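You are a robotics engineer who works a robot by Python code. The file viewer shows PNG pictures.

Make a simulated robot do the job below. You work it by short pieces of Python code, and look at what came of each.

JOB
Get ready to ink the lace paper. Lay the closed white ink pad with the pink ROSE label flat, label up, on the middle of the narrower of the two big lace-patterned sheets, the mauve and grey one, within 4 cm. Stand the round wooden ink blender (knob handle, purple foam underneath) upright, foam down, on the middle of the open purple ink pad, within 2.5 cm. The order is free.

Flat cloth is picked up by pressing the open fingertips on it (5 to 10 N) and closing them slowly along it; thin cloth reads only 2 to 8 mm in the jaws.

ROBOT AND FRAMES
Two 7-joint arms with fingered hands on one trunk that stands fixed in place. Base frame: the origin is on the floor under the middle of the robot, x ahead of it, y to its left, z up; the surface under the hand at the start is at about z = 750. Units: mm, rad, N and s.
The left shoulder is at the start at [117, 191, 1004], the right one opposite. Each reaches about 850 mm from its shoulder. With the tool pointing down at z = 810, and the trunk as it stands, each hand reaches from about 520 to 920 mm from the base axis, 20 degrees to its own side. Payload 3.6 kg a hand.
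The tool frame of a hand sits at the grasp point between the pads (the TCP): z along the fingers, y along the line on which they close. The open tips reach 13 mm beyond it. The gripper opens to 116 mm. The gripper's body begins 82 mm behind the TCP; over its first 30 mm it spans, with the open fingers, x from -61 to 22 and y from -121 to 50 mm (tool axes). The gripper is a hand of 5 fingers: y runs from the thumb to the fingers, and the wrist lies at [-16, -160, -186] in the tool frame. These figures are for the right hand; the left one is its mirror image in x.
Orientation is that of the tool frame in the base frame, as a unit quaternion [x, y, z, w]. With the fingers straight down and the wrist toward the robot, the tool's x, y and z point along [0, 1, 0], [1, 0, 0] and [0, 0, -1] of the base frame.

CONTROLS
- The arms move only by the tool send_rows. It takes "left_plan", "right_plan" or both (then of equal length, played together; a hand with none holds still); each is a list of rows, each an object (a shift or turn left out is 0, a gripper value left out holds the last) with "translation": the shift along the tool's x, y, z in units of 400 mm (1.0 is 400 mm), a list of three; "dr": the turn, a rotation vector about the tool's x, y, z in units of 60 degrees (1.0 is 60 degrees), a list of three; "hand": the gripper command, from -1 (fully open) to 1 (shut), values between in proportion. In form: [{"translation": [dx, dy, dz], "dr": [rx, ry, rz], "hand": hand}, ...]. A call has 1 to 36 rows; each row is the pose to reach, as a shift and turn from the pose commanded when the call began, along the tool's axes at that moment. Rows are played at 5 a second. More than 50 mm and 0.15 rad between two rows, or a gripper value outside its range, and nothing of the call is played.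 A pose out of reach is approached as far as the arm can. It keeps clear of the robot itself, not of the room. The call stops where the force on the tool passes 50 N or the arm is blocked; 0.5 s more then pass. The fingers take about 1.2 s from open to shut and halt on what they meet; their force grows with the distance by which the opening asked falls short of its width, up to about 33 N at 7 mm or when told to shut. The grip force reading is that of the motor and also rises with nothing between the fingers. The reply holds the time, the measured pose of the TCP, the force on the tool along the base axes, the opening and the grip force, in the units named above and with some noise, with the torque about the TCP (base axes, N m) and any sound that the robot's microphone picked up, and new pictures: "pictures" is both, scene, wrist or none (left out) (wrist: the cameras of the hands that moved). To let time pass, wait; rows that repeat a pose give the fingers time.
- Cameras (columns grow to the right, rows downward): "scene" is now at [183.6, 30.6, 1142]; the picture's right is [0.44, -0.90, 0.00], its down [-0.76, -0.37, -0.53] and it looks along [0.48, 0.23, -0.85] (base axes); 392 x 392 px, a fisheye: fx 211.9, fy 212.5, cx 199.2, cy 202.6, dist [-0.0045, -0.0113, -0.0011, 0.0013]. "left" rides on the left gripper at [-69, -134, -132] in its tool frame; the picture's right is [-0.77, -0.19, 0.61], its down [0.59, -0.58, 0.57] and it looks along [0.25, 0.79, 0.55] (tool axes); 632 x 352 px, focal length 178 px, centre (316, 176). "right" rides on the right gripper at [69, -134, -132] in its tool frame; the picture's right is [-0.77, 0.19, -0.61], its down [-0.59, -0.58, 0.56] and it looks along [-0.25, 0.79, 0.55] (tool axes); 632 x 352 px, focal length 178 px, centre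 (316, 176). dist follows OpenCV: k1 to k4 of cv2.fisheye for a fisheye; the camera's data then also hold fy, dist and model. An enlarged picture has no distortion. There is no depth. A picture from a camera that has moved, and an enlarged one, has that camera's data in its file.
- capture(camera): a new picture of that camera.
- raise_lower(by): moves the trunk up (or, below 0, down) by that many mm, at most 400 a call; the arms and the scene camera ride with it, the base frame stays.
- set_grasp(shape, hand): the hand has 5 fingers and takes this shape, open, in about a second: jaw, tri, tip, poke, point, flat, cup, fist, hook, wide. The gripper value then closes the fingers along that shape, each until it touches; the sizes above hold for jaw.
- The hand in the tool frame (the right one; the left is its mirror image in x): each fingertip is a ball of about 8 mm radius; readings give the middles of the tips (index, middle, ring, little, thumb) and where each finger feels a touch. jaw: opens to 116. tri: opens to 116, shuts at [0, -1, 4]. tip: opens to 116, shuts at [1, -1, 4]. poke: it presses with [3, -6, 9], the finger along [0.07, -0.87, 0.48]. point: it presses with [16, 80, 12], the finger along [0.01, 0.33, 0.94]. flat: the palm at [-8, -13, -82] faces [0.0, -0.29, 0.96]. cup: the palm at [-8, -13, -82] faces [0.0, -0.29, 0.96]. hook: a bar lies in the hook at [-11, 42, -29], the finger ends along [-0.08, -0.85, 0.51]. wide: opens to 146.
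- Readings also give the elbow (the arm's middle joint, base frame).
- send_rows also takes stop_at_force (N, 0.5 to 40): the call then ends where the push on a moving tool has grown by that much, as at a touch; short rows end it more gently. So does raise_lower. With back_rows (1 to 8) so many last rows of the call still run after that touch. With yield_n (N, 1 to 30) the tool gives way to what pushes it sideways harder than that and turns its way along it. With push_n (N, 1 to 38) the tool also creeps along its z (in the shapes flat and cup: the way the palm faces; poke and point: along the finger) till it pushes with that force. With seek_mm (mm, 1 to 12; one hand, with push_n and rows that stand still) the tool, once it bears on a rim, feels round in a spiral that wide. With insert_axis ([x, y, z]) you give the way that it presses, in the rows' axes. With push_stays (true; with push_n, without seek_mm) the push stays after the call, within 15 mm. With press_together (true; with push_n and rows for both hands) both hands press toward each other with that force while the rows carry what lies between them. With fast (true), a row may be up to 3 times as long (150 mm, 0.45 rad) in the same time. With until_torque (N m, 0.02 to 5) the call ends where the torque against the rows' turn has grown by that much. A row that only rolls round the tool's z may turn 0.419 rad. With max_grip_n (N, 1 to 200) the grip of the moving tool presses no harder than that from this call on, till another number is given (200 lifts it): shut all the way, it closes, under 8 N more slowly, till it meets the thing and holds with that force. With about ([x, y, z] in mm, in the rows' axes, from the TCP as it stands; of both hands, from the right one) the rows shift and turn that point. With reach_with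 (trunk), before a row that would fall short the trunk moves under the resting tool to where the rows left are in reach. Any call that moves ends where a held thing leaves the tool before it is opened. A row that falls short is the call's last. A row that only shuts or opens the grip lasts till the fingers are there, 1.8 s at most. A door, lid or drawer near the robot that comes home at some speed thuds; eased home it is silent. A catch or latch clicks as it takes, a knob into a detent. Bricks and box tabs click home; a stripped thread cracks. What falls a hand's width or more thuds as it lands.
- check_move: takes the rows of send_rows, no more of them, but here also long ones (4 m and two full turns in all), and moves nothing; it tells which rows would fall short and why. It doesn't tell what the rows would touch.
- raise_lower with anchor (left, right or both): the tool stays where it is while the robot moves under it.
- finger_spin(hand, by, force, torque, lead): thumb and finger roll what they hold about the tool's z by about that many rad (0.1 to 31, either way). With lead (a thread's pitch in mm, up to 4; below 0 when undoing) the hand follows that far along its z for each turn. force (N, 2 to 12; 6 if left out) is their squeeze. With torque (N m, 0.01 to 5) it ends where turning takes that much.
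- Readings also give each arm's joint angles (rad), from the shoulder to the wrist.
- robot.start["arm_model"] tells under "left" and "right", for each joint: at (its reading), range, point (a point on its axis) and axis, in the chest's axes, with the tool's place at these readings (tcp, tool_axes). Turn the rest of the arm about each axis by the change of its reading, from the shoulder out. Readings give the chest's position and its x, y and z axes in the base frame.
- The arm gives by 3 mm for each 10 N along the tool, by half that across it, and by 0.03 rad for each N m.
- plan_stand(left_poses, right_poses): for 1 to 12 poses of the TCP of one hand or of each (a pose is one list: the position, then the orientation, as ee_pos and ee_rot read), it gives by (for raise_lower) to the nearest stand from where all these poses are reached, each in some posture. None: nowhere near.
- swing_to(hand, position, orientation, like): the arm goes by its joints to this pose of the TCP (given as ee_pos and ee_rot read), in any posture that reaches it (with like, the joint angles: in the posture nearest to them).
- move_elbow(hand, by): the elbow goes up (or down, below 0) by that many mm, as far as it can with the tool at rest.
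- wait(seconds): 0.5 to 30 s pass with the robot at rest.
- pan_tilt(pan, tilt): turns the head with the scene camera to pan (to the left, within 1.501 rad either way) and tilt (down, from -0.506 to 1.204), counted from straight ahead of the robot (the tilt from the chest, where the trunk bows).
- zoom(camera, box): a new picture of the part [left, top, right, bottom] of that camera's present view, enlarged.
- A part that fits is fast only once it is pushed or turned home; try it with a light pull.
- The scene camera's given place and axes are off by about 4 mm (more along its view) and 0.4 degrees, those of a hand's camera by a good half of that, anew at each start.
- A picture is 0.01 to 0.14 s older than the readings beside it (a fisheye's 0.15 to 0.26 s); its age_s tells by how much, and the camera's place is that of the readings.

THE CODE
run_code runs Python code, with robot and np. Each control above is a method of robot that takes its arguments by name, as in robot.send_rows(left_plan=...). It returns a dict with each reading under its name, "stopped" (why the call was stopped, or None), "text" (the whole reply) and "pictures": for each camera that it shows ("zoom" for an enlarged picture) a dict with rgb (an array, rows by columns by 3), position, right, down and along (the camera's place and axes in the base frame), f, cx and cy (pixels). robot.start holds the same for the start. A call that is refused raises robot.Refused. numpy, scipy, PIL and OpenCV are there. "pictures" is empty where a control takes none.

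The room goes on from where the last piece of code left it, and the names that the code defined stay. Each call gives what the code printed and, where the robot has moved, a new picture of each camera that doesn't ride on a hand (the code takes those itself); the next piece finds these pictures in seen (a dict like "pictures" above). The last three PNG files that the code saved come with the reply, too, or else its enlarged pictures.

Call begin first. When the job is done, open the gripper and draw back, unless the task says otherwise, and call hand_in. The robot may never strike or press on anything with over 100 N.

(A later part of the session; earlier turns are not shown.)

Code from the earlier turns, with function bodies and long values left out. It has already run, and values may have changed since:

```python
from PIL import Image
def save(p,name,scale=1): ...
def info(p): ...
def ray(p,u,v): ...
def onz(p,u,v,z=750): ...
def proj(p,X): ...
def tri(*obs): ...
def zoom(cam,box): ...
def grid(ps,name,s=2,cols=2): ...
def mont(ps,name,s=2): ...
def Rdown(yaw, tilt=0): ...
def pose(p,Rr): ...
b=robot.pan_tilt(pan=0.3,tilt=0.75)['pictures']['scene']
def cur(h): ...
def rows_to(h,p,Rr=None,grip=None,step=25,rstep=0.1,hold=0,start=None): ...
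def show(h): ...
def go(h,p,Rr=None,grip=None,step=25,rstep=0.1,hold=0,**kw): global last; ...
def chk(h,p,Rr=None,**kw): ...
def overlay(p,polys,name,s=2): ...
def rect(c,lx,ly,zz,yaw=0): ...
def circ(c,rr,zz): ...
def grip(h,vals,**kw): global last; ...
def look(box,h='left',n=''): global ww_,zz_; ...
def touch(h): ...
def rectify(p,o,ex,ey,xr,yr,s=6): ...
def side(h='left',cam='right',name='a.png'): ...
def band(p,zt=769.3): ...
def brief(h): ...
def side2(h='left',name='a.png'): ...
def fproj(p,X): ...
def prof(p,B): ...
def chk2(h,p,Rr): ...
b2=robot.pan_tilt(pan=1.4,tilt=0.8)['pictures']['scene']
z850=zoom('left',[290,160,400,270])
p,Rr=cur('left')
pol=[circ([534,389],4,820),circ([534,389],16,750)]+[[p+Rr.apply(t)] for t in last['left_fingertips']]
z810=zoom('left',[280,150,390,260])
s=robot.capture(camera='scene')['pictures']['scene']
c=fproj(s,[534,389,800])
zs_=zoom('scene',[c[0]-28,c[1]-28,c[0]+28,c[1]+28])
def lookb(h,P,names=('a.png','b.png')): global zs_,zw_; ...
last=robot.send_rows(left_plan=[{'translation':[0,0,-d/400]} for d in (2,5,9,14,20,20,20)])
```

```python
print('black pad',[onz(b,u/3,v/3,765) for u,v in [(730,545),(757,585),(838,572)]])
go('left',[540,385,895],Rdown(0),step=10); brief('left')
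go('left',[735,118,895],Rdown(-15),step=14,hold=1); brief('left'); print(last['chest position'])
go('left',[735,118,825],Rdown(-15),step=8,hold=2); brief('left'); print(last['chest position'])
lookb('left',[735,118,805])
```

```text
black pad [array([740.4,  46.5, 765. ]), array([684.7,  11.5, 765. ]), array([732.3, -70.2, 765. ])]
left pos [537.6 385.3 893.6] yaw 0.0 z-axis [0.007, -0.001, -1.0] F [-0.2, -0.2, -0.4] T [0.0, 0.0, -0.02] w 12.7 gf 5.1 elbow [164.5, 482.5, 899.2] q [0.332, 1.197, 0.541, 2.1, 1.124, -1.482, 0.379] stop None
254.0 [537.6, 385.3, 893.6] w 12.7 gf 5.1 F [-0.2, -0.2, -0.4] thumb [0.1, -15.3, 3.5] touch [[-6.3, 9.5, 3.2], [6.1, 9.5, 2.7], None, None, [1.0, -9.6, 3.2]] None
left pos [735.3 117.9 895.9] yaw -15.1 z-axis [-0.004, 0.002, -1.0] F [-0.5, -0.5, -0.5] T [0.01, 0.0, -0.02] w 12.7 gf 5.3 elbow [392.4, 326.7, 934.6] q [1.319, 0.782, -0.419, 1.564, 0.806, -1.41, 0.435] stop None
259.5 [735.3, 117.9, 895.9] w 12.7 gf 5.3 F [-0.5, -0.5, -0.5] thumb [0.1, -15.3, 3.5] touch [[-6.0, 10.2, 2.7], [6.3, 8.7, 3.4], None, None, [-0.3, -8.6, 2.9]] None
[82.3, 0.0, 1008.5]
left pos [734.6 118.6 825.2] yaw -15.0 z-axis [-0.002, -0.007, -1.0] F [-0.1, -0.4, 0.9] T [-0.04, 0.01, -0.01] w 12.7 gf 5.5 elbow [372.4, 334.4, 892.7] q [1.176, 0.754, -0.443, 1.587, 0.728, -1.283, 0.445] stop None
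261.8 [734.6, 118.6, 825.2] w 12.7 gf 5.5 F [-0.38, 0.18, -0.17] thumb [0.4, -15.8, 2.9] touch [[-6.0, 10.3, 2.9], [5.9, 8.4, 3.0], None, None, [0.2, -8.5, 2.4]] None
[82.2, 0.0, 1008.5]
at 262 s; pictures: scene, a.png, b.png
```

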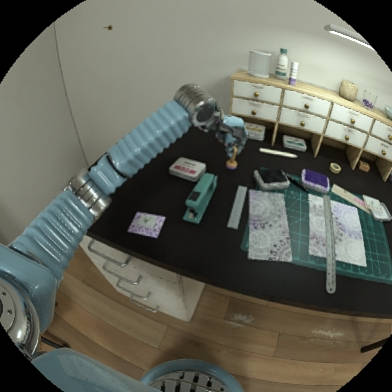

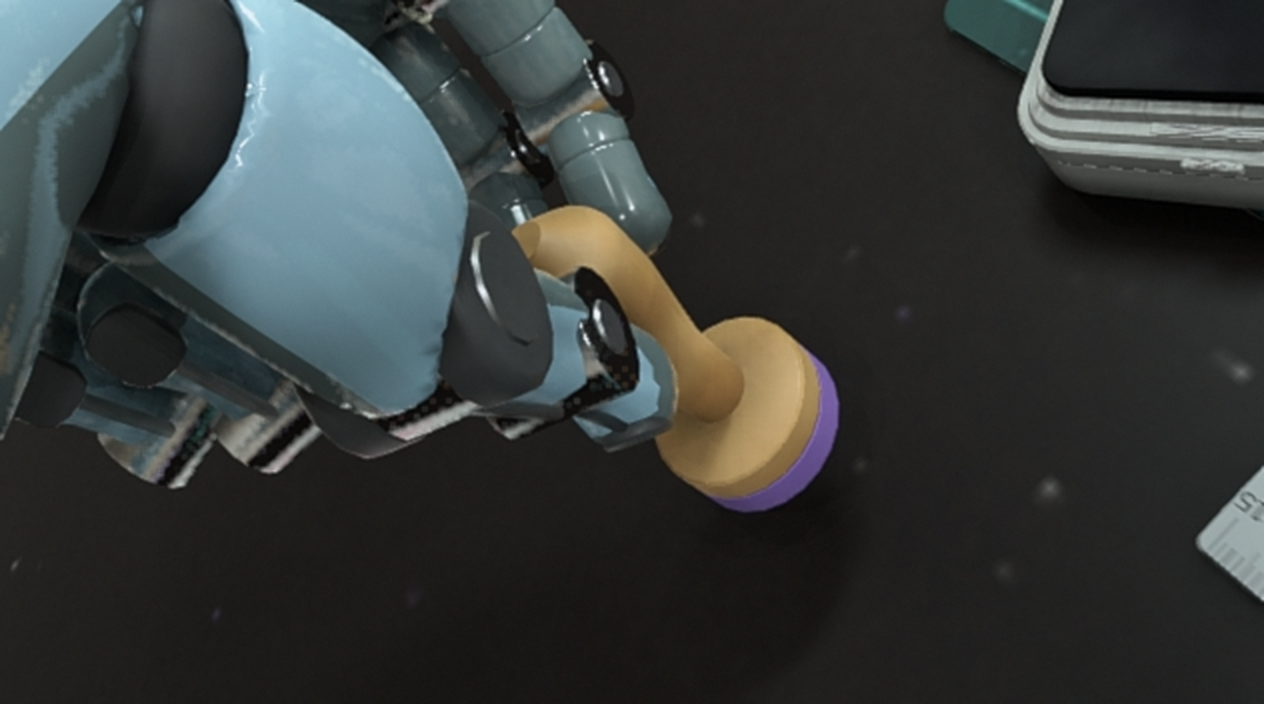

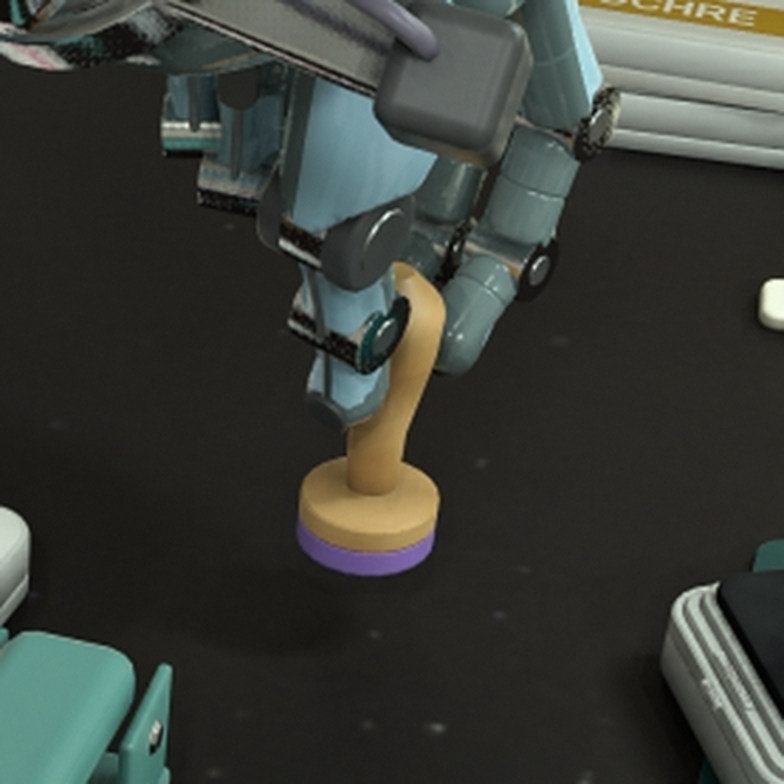

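```python
go('left',[735,118,814],Rdown(-15),step=4,hold=1); brief('left')
go('left',[735,118,805],Rdown(-15),step=1,stop_at_force=1.5); brief('left')
last=robot.wait(seconds=0.5); brief('left')
lookb('left',[735,118,795])
```

```text
left pos [734.  118.2 814.1] yaw -15.0 z-axis [0.006, -0.001, -1.0] F [0.5, 0.5, -0.5] T [0.06, 0.01, 0.0] w 12.7 gf 6.4 elbow [370.7, 334.7, 886.3] q [1.152, 0.75, -0.449, 1.595, 0.707, -1.262, 0.45] stop None
262.9 [734.0, 118.2, 814.1] w 12.7 gf 6.4 F [0.5, 0.5, -0.5] thumb [0.4, -15.8, 2.9] touch [[-6.3, 10.3, 2.9], [5.8, 8.7, 3.5], None, None, [-0.1, -9.5, 1.0]] None
left pos [736.9 116.9 805.4] yaw -15.0 z-axis [0.004, 0.005, -1.0] F [0.0, 0.5, -0.2] T [0.0, 0.0, -0.02] w 12.7 gf 5.9 elbow [371.2, 332.1, 881.5] q [1.15, 0.74, -0.461, 1.576, 0.695, -1.248, 0.445] stop None
265.3 [736.9, 116.9, 805.4] w 12.7 gf 5.9 F [0.0, 0.5, -0.2] thumb [0.4, -15.8, 2.9] touch [[-5.7, 10.4, 3.1], [5.1, 9.4, 3.1], None, None, [-0.2, -8.4, 2.3]] None
265.8 [736.8, 116.9, 805.3] w 12.7 gf 5.6 F [0.08, -0.16, -0.2] thumb [0.4, -15.8, 2.9] touch [[-5.7, 9.7, 3.5], [6.0, 9.7, 3.8], None, None, [-0.1, -9.1, 1.8]] None
at 266 s; pictures: scene, a.png, b.png
```

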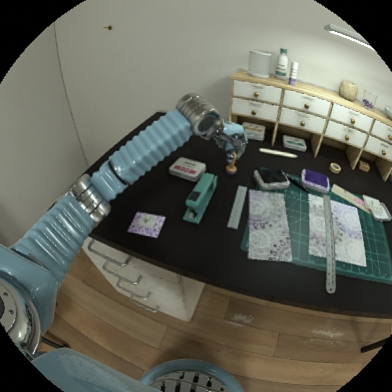

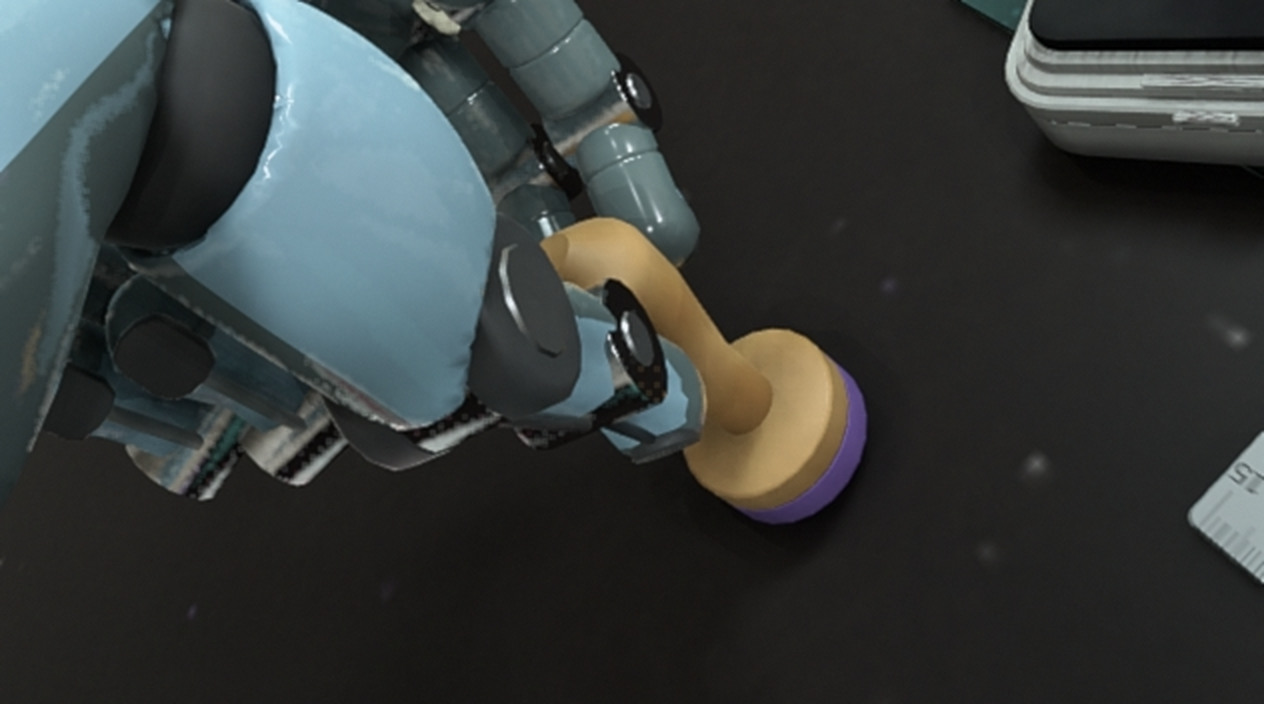

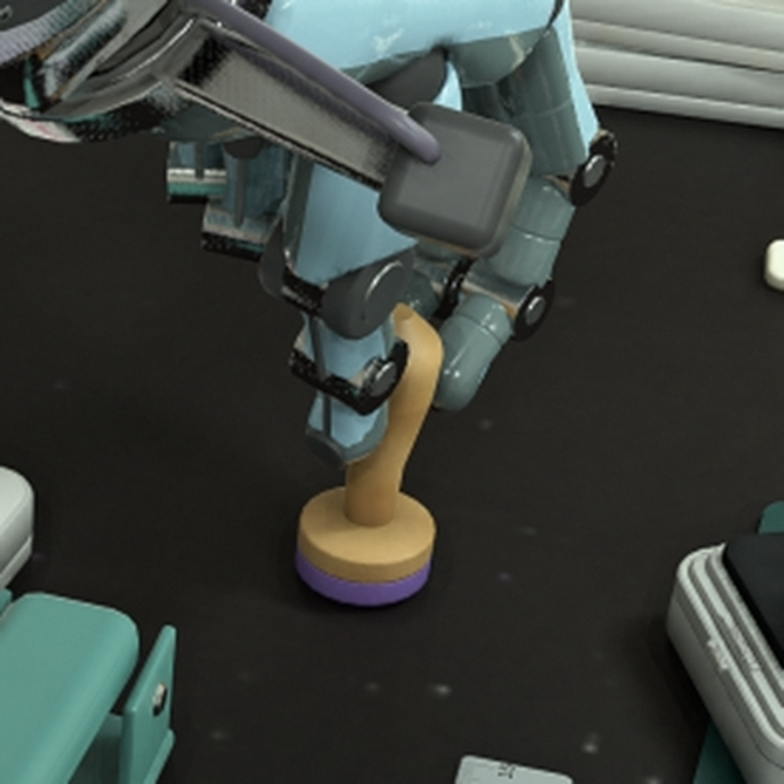

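```python
last=robot.send_rows(left_plan=[{'translation':[0,0,d/400]} for d in np.arange(0.7,9,0.7)],stop_at_force=1.5); brief('left')
last=robot.wait(seconds=0.5); brief('left')
lookb('left',[735,118,795])
```

```text
267.5 [737.2, 117.0, 804.5] w 12.4 gf 5.8 F [-0.2, -0.6, -0.6] thumb [-0.5, -14.5, 3.2] touch [[-5.8, 8.1, 3.3], [6.3, 8.1, 2.4], None, None, [0.4, -9.6, 1.8]] stopped in row 6 (left hand): the force on the tool changed by as much as was asked; the commanded pose now lies on the row's line, as far along as the tool got
268.0 [737.2, 117.0, 804.7] w 11.5 gf 2.6 F [0.34, 0.03, -0.36] thumb [-0.3, -14.1, 3.2] touch [[-5.4, 8.0, 3.0], [6.3, 7.7, 3.0], None, None, [-0.2, -9.5, 1.5]] None
at 268 s; pictures: scene, a.png, b.png
```

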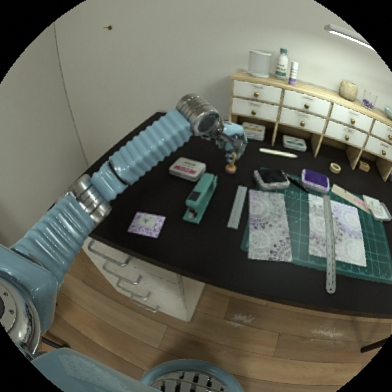

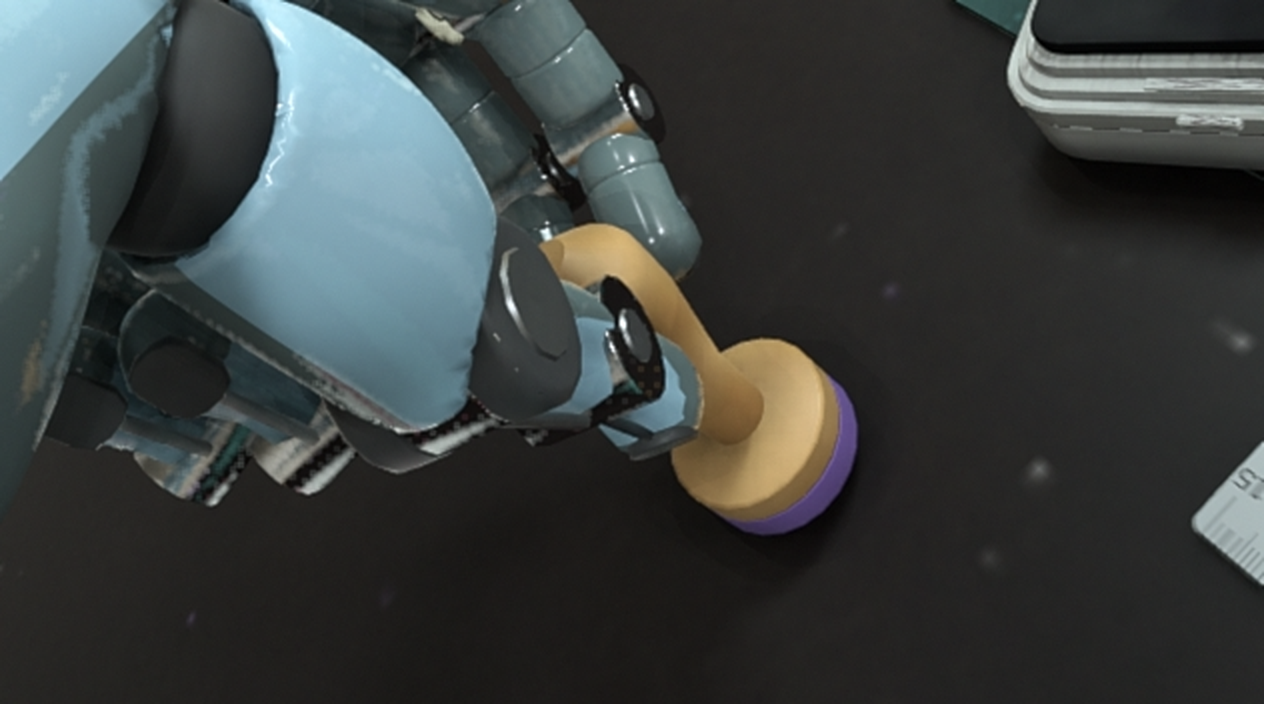

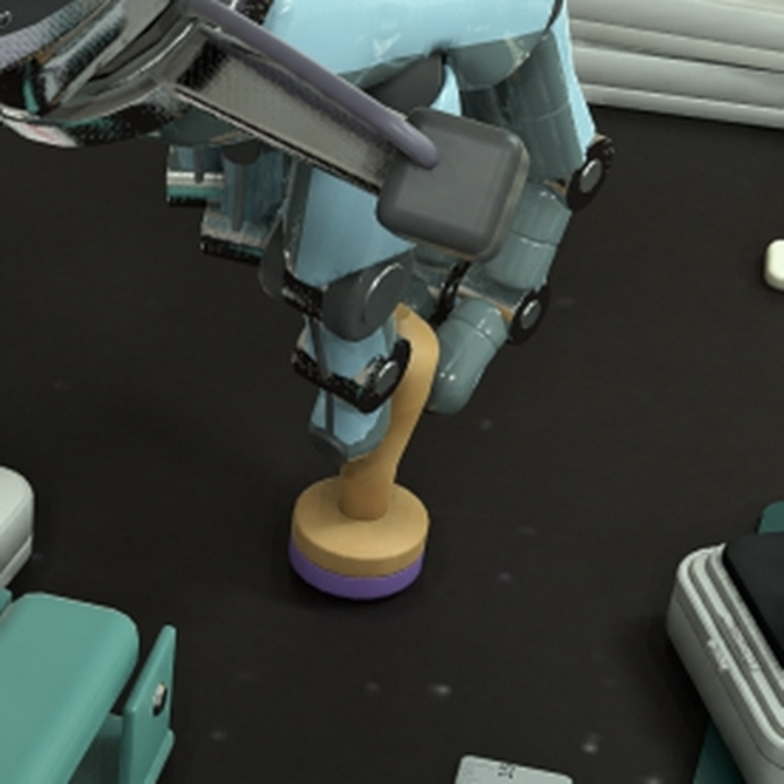

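```python
last=robot.send_rows(left_plan=[{'translation':[0,0,d/400]} for d in (1,2,2.5,2.5)]); brief('left')
last=robot.wait(seconds=0.5); brief('left')
lookb('left',[735,118,795],('c.png','c.png'))
grip('left',[0.74,0.68,0.62,0.55,0.45,0.3,0.1,0.0,0.0])
lookb('left',[735,118,795])
```

```text
269.3 [736.7, 117.4, 802.5] w 12.2 gf 2.2 F [0.6, -0.1, -0.2] thumb [-0.2, -14.6, 3.2] touch [[-5.1, 7.3, 2.6], None, None, None, [-0.1, -9.6, 2.2]] None
269.8 [736.7, 117.5, 802.5] w 11.6 gf 3.0 F [-0.01, -0.2, -0.73] thumb [0.4, -14.0, 2.7] touch [[-4.9, 8.1, 3.1], [6.7, 6.4, 3.2], None, None, [-0.1, -9.7, 1.8]] None
left pos [736.7 117.5 802.5] yaw -15.0 z-axis [0.004, 0.005, -1.0] F [-0.4, 0.1, -0.5] T [-0.06, -0.03, 0.0] w 57.2 gf 0.1 elbow [370.6, 334.0, 879.5] q [1.145, 0.737, -0.461, 1.574, 0.691, -1.243, 0.445] stop None
 tips [[-10.2, 37.4, 4.0], [10.6, 37.0, 3.6], [25.5, -27.4, -51.3], [36.8, -29.0, -59.0], [0.0, -37.7, 4.7]] touch None
at 274 s; pictures: scene, c.png, a.png, b.png
```

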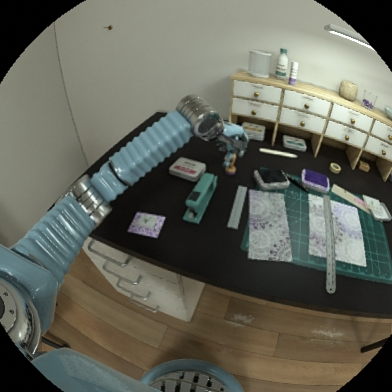

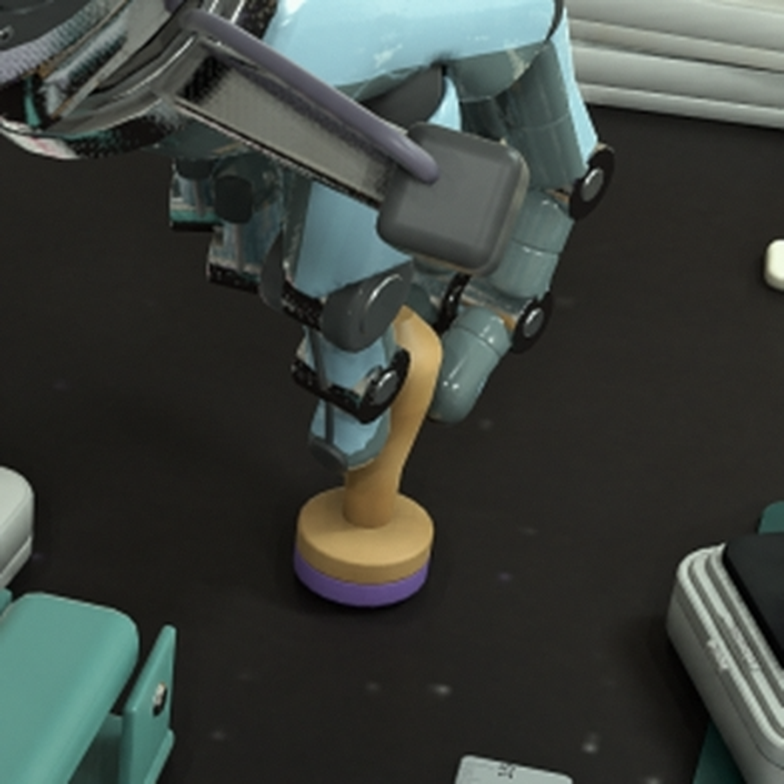

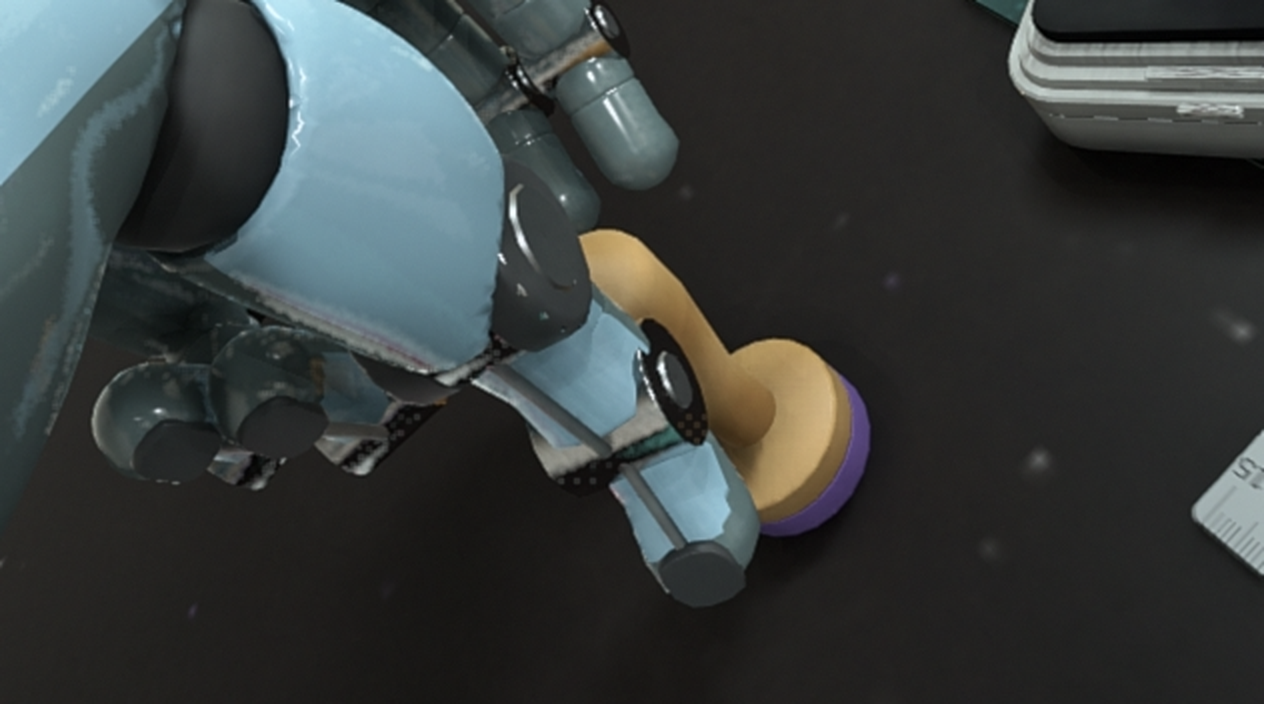

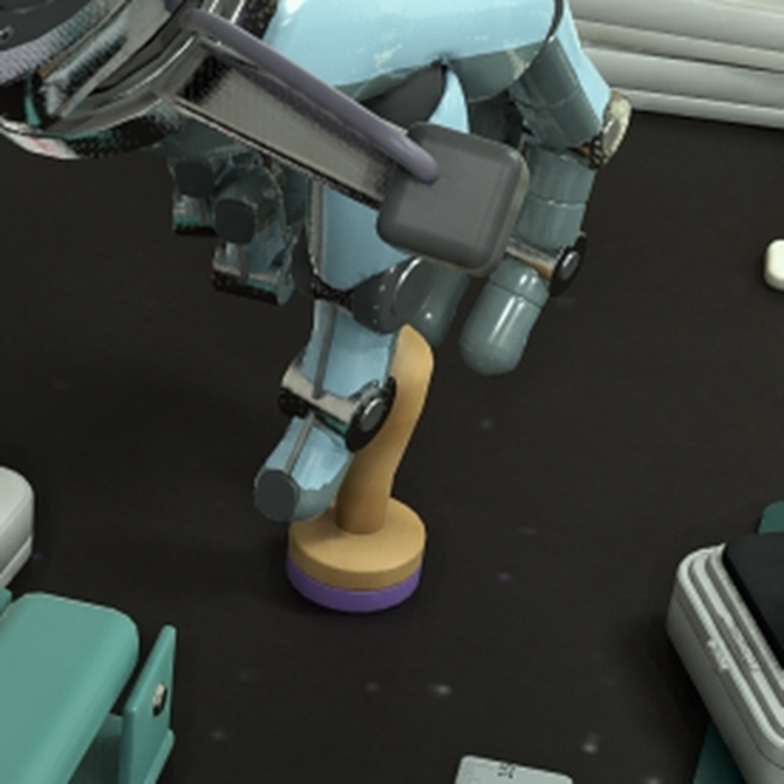

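```python
print('chair',onz(b2,(1112-784)/2,178/2,900),onz(b2,(925-784)/2,420/2,460),onz(b2,(1080-784)/2,325/2,460))
p,Rr=cur('left')
go('left',p+[0,0,95],Rr,step=8,hold=1)
lookb('left',[735,118,785],('c.png','c.png')); zrel_s=zs_; zrel_l=zw_
go('left',[560,400,920],Rdown(10),step=15,rstep=0.06)
go('left',[400,540,920],Rdown(40),step=15,rstep=0.06,hold=1); print(last['chest position'])
last=robot.set_grasp(shape='tri',hand='right')
go('right',[560,-250,930],Rdown(0),grip=-0.1,step=15,rstep=0.06,hold=1); print(last['chest position'])
chk2('right',[733,116,900],Rdown(35));chk2('right',[733,116,808],Rdown(35))
save(zrel_l,'a.png',2)
```

```text
chair [ 142.1 1075.9  900. ] [-404.9  812.1  460. ] [  10.3 1125.9  460. ]
left pos [739.4 116.7 895.5] yaw -14.9 z-axis [0.002, 0.007, -1.0] F [-0.5, -0.8, 0.4] T [0.02, 0.0, -0.02] w 57.2 gf 0.1 elbow [395.0, 324.3, 928.9] q [1.321, 0.766, -0.412, 1.552, 0.787, -1.408, 0.424] stop None
left pos [558.8 400.  919.9] yaw 9.7 z-axis [-0.004, -0.005, -1.0] F [0.1, 0.1, -0.2] T [-0.01, 0.01, -0.01] w 57.3 gf 0.1 elbow [190.8, 483.7, 926.7] q [0.478, 1.271, 0.424, 2.033, 1.038, -1.56, 0.545] stop None
left pos [399.2 539.4 920.6] yaw 39.9 z-axis [0.002, -0.001, -1.0] F [0.2, -0.1, 0.3] T [-0.01, 0.02, 0.02] w 57.3 gf 0.1 elbow [57.9, 489.5, 910.8] q [-0.143, 1.154, 1.112, 2.208, 0.948, -1.74, 0.689] stop None
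[81.1, -0.4, 1009.2]
right pos [ 562.2 -250.7  931.3] yaw 0.2 z-axis [-0.001, 0.001, -1.0] F [-0.4, -0.4, 0.1] T [0.01, 0.0, -0.04] w 64.3 gf 0.0 elbow [175.3, -438.1, 1181.2] q [0.059, 2.203, 0.351, 2.183, 1.337, -0.771, 1.168] stop None
[82.1, -0.3, 1007.0]
right [733, 116, 900] | right hand would fall short: row 5, 6, 7, 8, 9, 10 (row 5: joint 2 at its end (1 is at the shoulder); short by 15.0 mm and 0.017 rad; another posture of the arm reaches the last pose; with reach_with the robot looks for a place from which the rows are in reach)
right [733, 116, 808] | right hand would fall short: row 5, 6, 7, 8, 9, 10 (row 5: joint 1, 2 at its end (1 is at the shoulder); short by 21.0 mm and 0.017 rad; another posture of the arm reaches the last pose; with reach_with the robot looks for a place from which the rows are in reach)
at 292 s; pictures: scene, c.png, a.png
```

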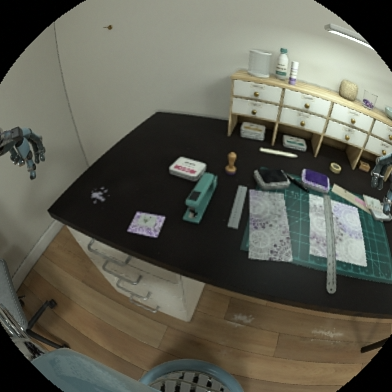

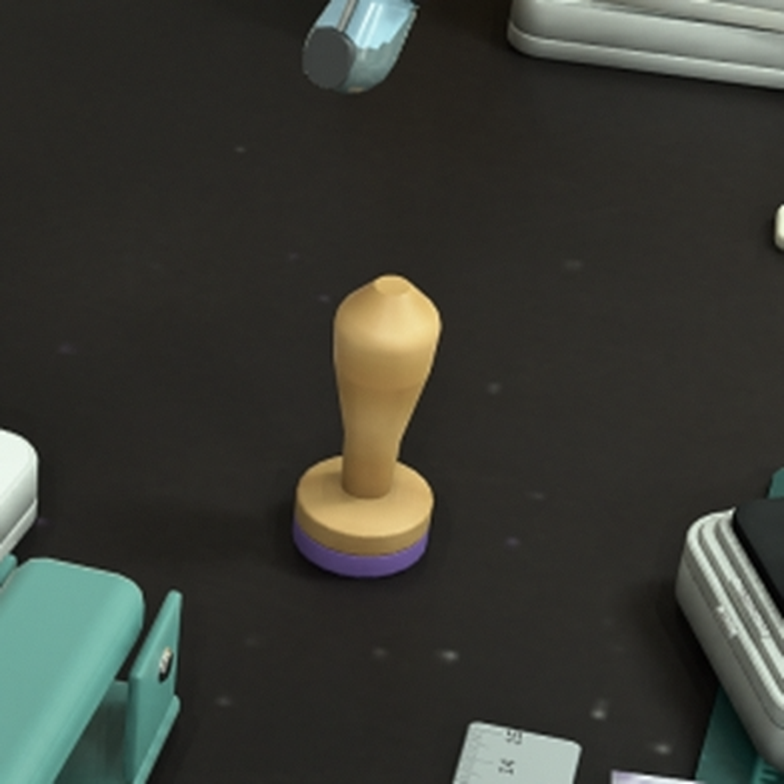

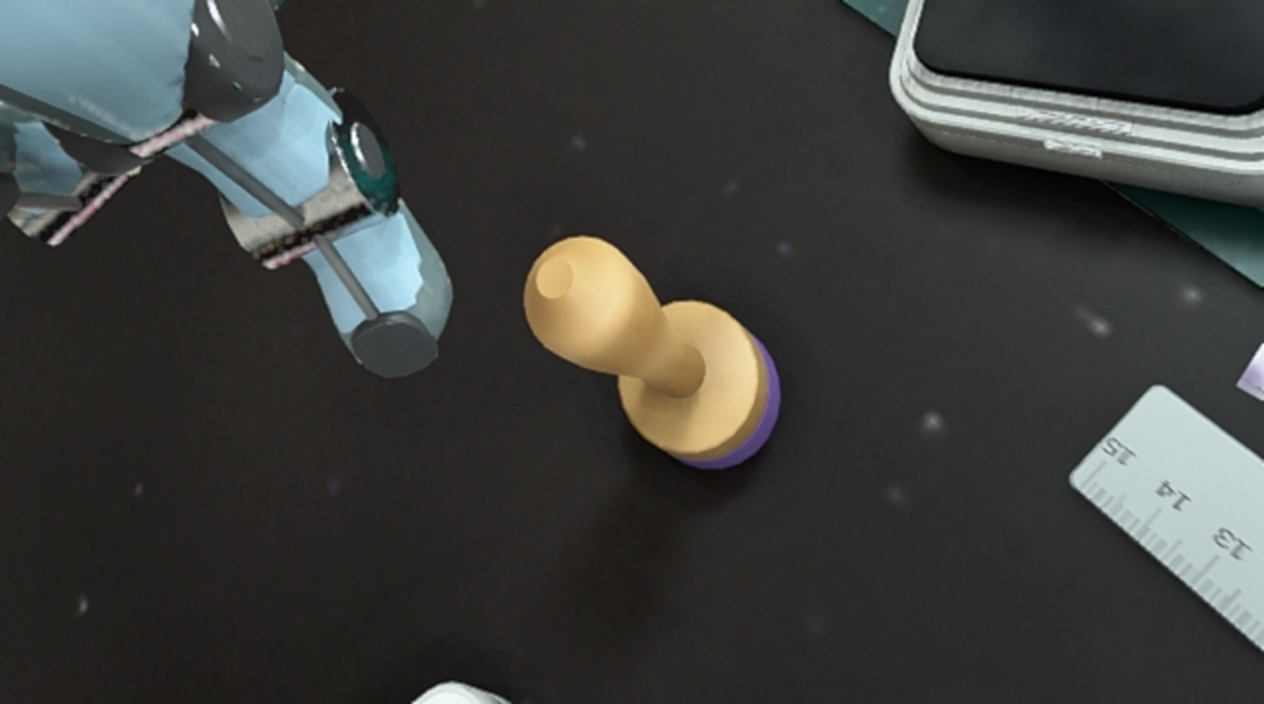

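```python
print('blender: left cam',onz(zrel_l,554/2,277/2,820),'scene',onz(zrel_s,391/2,286/2,820))
last=robot.move_elbow(hand='right',by=-230); show('right'); print(last['chest position'])
last=robot.wait(seconds=0.5); show('right')
chk2('right',[733,116,900],Rdown(35));chk2('right',[733,116,808],Rdown(35))
```

```text
blender: left cam [735.5 115.3 820. ] scene [732.8 117.7 820. ]
right pos [ 560.4 -251.9  931.4] yaw 0.2 z-axis [0.001, 0.001, -1.0] F [0.2, -0.2, 0.3] T [0.02, -0.02, -0.01] w 64.3 gf 0.0 elbow [183.9, -466.1, 1127.4] q [-0.813, 2.044, 1.309, 2.149, 1.237, -0.993, 1.086] stop None
[83.1, 0.7, 1008.8]
right pos [ 560.2 -251.9  931.3] yaw 0.2 z-axis [0.001, 0.001, -1.0] F [0.9, 0.9, -0.3] T [-0.03, -0.02, -0.02] w 64.3 gf 0.1 elbow [183.9, -466.1, 1127.4] q [-0.812, 2.044, 1.307, 2.149, 1.237, -0.993, 1.086] stop None
right [733, 116, 900] | right hand would fall short: row 5, 6, 7, 8, 9, 10 (row 5: joint 2 at its end (1 is at the shoulder); short by 17.0 mm and 0.017 rad; another posture of the arm reaches the last pose; with reach_with the robot looks for a place from which the rows are in reach)
right [733, 116, 808] | right hand would fall short: row 5, 6, 7, 8, 9, 10 (row 5: joint 1, 2 at its end (1 is at the shoulder); short by 23.0 mm and 0.035 rad; another posture of the arm reaches the last pose; with reach_with the robot looks for a place from which the rows are in reach)
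at 294 s; pictures: scene
```

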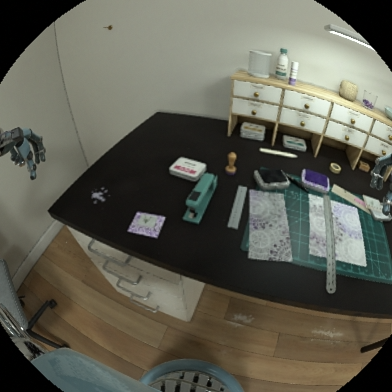

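```python
last=robot.swing_to(hand='right',position=[580,-290,940],orientation=Rdown(0).as_quat().tolist(),like=[0.784,1.319,0.099,2.098,1.105,-1.543,0.663]); show('right'); print(last['chest position'])
last=robot.wait(seconds=0.5); show('right'); print(last['chest position'])
chk2('right',[733,116,900],Rdown(35));chk2('right',[733,116,808],Rdown(35))
```

```text
right pos [ 581.  -290.4  938.3] yaw -0.1 z-axis [0.0, 0.0, -1.0] F [-0.2, -0.5, -0.3] T [-0.01, -0.02, 0.01] w 64.3 gf 0.0 elbow [246.9, -470.8, 959.3] q [0.819, 1.319, 0.056, 2.114, 1.093, -1.55, 0.702] stop None
[81.4, -0.7, 1011.4]
right pos [ 580.9 -290.3  938.3] yaw -0.1 z-axis [0.001, 0.001, -1.0] F [-1.1, 0.9, 0.0] T [0.01, -0.01, -0.01] w 64.3 gf 0.1 elbow [246.9, -470.8, 959.3] q [0.817, 1.319, 0.058, 2.114, 1.093, -1.55, 0.7] stop None
[81.4, -0.6, 1011.5]
right [733, 116, 900] | every row is in reach
right [733, 116, 808] | every row is in reach
at 298 s; pictures: scene
```

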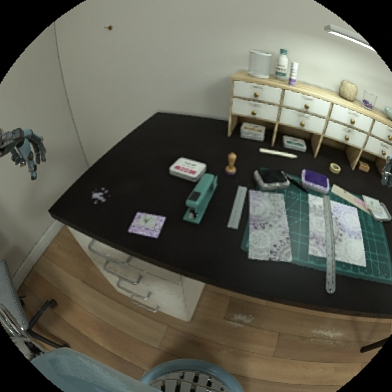

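```python
go('right',[700,-220,920],Rdown(5),step=10,hold=1); print(last['chest position'])
go('right',[790,-200,900],Rdown(5),step=8,hold=2); print(last['chest position'])
for i in range(2):
    last=robot.wait(seconds=0.6); print(last['chest position'],last['right_ee_pos'])
r=robot.capture(camera='right')['pictures']['right']; c=proj(r,[793,-166,772]); print(c)
zpr=zoom('right',[c[0]-55,c[1]-50,c[0]+55,c[1]+50])
s=robot.capture(camera='scene')['pictures']['scene']; c=fproj(s,[793,-166,775]); zps=zoom('scene',[c[0]-28,c[1]-28,c[0]+28,c[1]+28])
def topview(p,C,zt,w=70,s=5): return rectify(p,[C[0],C[1],zt],[0,-1,0],[-1,0,0],(-w,w),(-w,w),s)
Image.fromarray(np.hstack([topview(zpr,[793,-166],772),topview(zps,[793,-166],772)])).save('b.png'); save(zpr,'a.png',2)
```

```text
right pos [ 698.6 -219.3  921.2] yaw 5.1 z-axis [0.0, -0.003, -1.0] F [-0.3, -0.7, -0.1] T [0.01, 0.0, -0.02] w 64.3 gf 0.1 elbow [346.0, -397.4, 949.3] q [1.211, 1.031, -0.337, 1.731, 0.892, -1.466, 0.559] stop None
[81.4, -0.5, 1011.5]
right pos [ 789.2 -198.4  898.3] yaw 5.1 z-axis [-0.001, -0.004, -1.0] F [0.0, -0.3, -0.6] T [0.01, 0.0, 0.0] w 64.3 gf 0.0 elbow [395.3, -335.6, 959.3] q [1.386, 0.833, -0.456, 1.292, 0.794, -1.297, 0.396] stop None
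[81.4, -0.5, 1011.5]
[81.6, -0.4, 1011.5] [789.2, -198.5, 898.2]
[81.6, -0.4, 1011.5] [789.2, -198.6, 898.2]
[245.6 234.2]
at 306 s; pictures: scene, b.png, a.png
```

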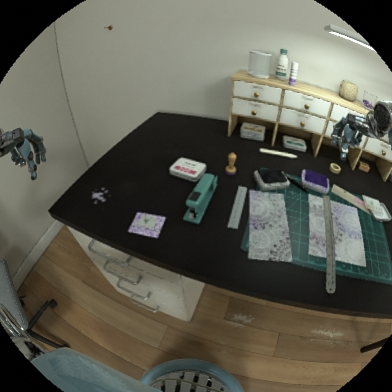

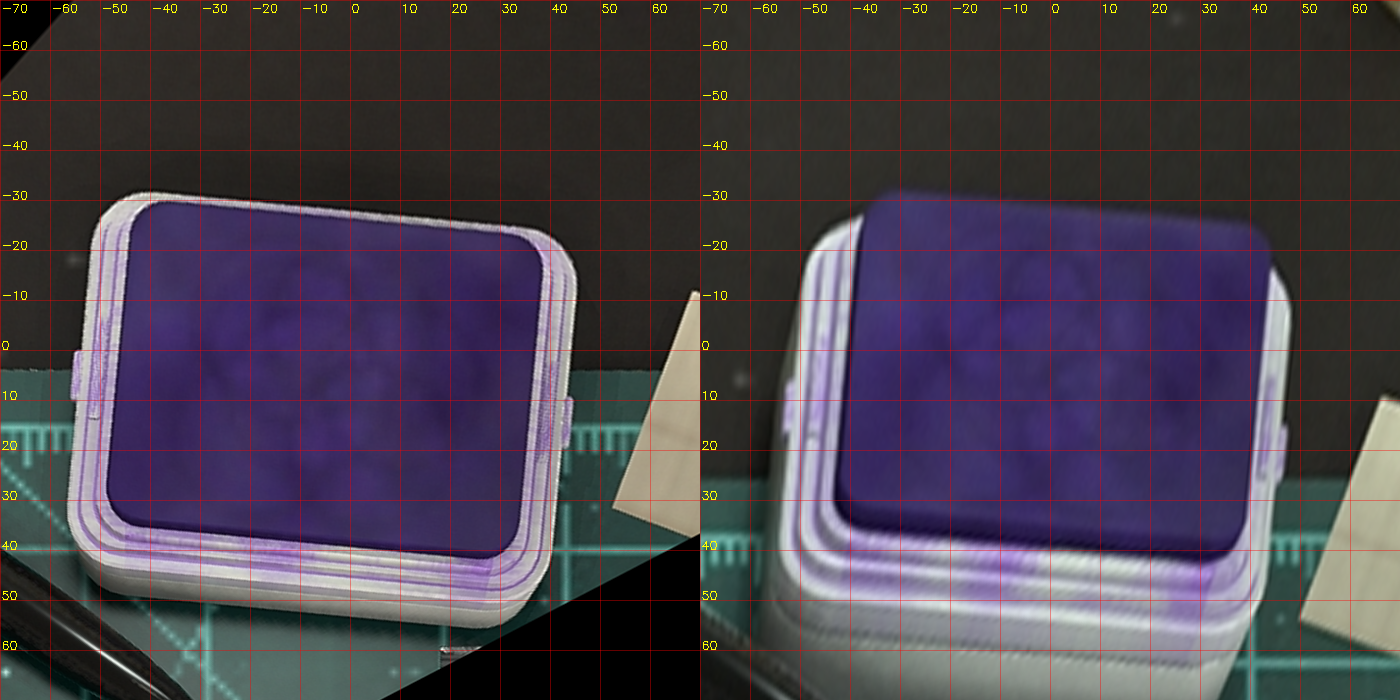

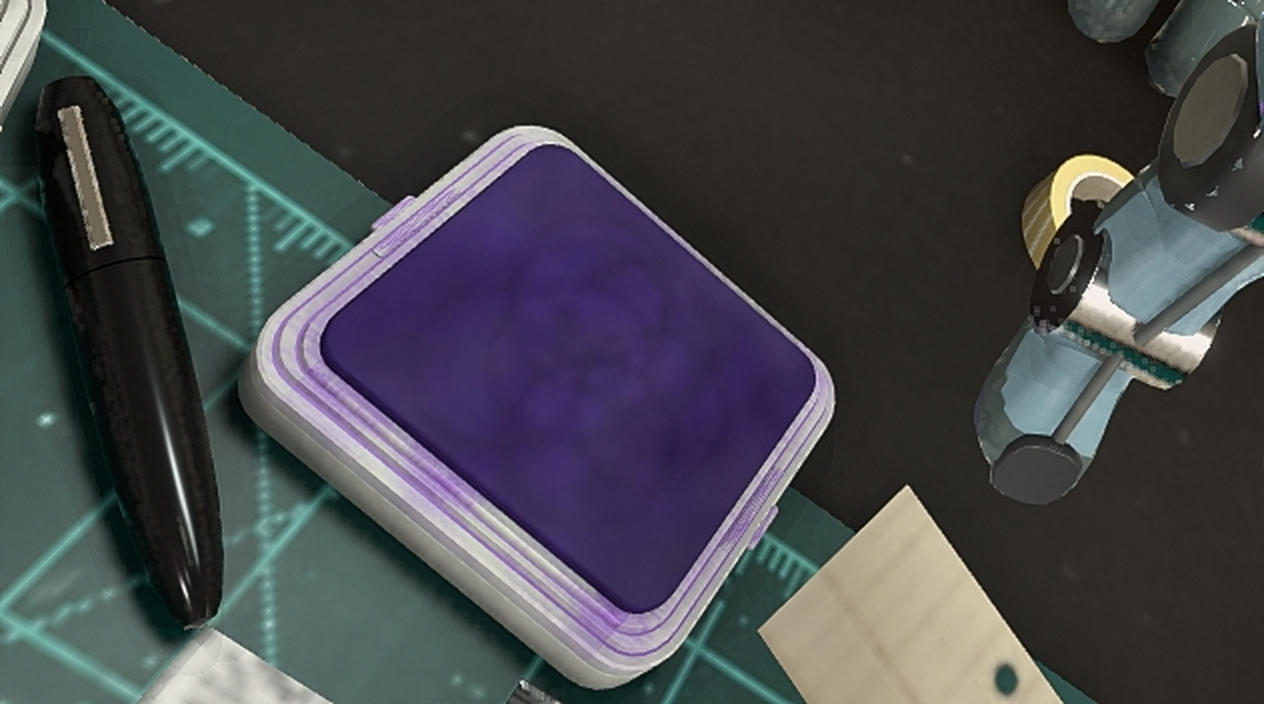

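```python
go('right',[740,-60,905],Rdown(18),step=12,rstep=0.05); print(last['chest position'])
go('right',[734,115,890],Rdown(33),step=10,rstep=0.05,hold=1); print(last['chest position'])
go('right',[734,115,850],Rdown(33),step=8,hold=2); print(last['chest position'])
last=robot.wait(seconds=0.5); show('right'); touch('right')
zz=zoom('right',[232,160,342,270])
p,Rr=cur('right')
pol=[circ([735,116],4,820),circ([735,116],16,750)]+[[p+Rr.apply(t)] for t in last['right_fingertips']]
overlay(zz,pol,'a.png')
```

```text
right pos [741.2 -61.9 906.3] yaw 17.8 z-axis [-0.005, 0.004, -1.0] F [-0.4, -0.1, 0.4] T [0.02, -0.01, 0.01] w 64.3 gf 0.1 elbow [409.2, -298.5, 948.8] q [1.415, 0.698, -0.503, 1.492, 0.801, -1.389, 0.464] stop None
[81.6, -0.4, 1011.4]
right pos [735.9 114.2 890.4] yaw 33.2 z-axis [0.004, 0.003, -1.0] F [-0.6, 0.1, -0.5] T [-0.02, -0.01, -0.01] w 64.3 gf 0.0 elbow [435.8, -185.9, 960.2] q [1.585, 0.38, -0.63, 1.216, 0.796, -1.243, 0.346] stop None
[81.7, 0.6, 1007.5]
right pos [732.9 115.7 849.3] yaw 32.9 z-axis [-0.002, -0.004, -1.0] F [0.1, -0.6, 0.2] T [0.03, -0.03, 0.01] w 64.3 gf 0.1 elbow [429.7, -188.1, 935.3] q [1.513, 0.368, -0.654, 1.239, 0.75, -1.197, 0.363] stop None
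[81.7, 0.7, 1007.5]
right pos [732.9 115.6 849.3] yaw 32.9 z-axis [-0.002, -0.004, -1.0] F [0.4, 0.0, 0.8] T [0.02, 0.0, -0.02] w 64.3 gf 0.1 elbow [429.7, -188.1, 935.3] q [1.513, 0.368, -0.654, 1.237, 0.75, -1.197, 0.363] stop None
 tips [[8.7, 39.9, 4.6], [-9.7, 40.1, 4.4], [-24.4, -26.3, -51.4], [-36.7, -29.5, -59.9], [0.2, -40.3, 5.0]] touch None
at 316 s; pictures: scene, a.png
```

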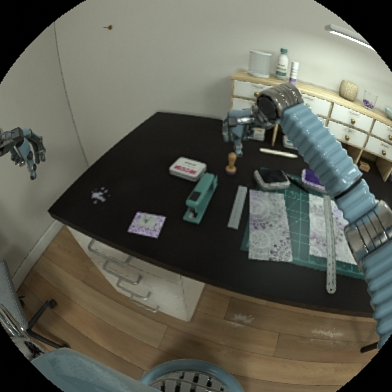

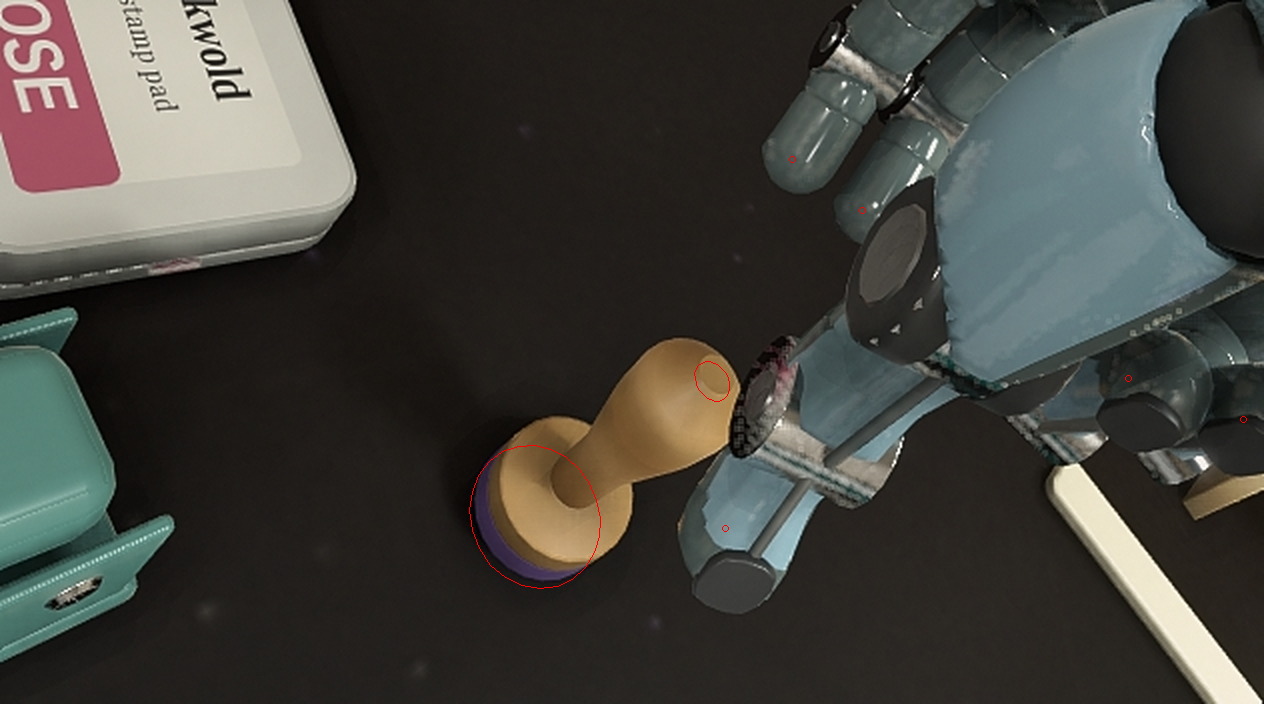

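```python
go('right',[734.5,115.7,810.5],Rdown(33),step=5,stop_at_force=3,hold=2); touch('right')
grip('right',[0.1,0.25,0.4,0.4])
lookb('right',[735,116,795],('c.png','d.png'))
grip('right',[0.48,0.55,0.62,0.7,0.8,0.85,0.85],max_grip_n=7)
last=robot.send_rows(right_plan=[{'translation':[0,0,-d/400]} for d in (2,5,9,14,20,20,20)]); brief('right')
lookb('right',[735,116,815])
```

```text
right pos [734.  116.3 812.6] yaw 32.9 z-axis [-0.002, -0.004, -1.0] F [-0.3, -0.5, 1.1] T [-0.01, -0.01, -0.01] w 64.3 gf 0.1 elbow [422.0, -190.2, 916.8] q [1.464, 0.363, -0.7, 1.227, 0.728, -1.124, 0.375] stop None
 tips [[8.7, 39.9, 4.6], [-9.7, 40.1, 4.4], [-24.4, -26.3, -51.4], [-36.7, -29.5, -59.9], [0.2, -40.3, 5.0]] touch None
right pos [734.  116.1 812.8] yaw 32.9 z-axis [-0.002, -0.004, -1.0] F [-0.9, -0.4, 0.9] T [0.0, -0.01, -0.04] w 34.8 gf 0.0 elbow [422.8, -192.4, 920.2] q [1.464, 0.363, -0.7, 1.227, 0.728, -1.124, 0.375] stop None
 tips [[8.8, 24.5, 5.2], [-10.2, 25.2, 3.7], [-24.7, -26.3, -51.3], [-36.7, -29.5, -59.9], [0.0, -26.1, 3.8]] touch None
right pos [734.  116.1 812.8] yaw 32.9 z-axis [-0.002, -0.004, -1.0] F [-0.6, 0.2, 0.0] T [-0.02, 0.02, -0.01] w 14.4 gf 7.7 elbow [422.8, -192.4, 920.2] q [1.464, 0.363, -0.7, 1.227, 0.728, -1.124, 0.375] stop None
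 tips [[8.2, 16.8, 4.0], [-9.1, 15.3, 5.2], [-26.3, -27.8, -62.7], [-38.4, -27.5, -70.1], [0.2, -15.3, 2.9]] touch [[8.1, 11.0, 3.0], [-7.1, 11.5, 2.7], None, None, [0.8, -10.0, 3.9]]
324.2 [733.7, 115.5, 832.0] w 14.4 gf 7.3 F [0.26, -0.11, 0.43] thumb [0.2, -15.3, 2.9] touch [[6.9, 11.2, 3.4], [-6.3, 11.3, 2.6], None, None, [0.8, -10.1, 2.8]] None
at 324 s; pictures: scene, d.png, a.png, b.png
```

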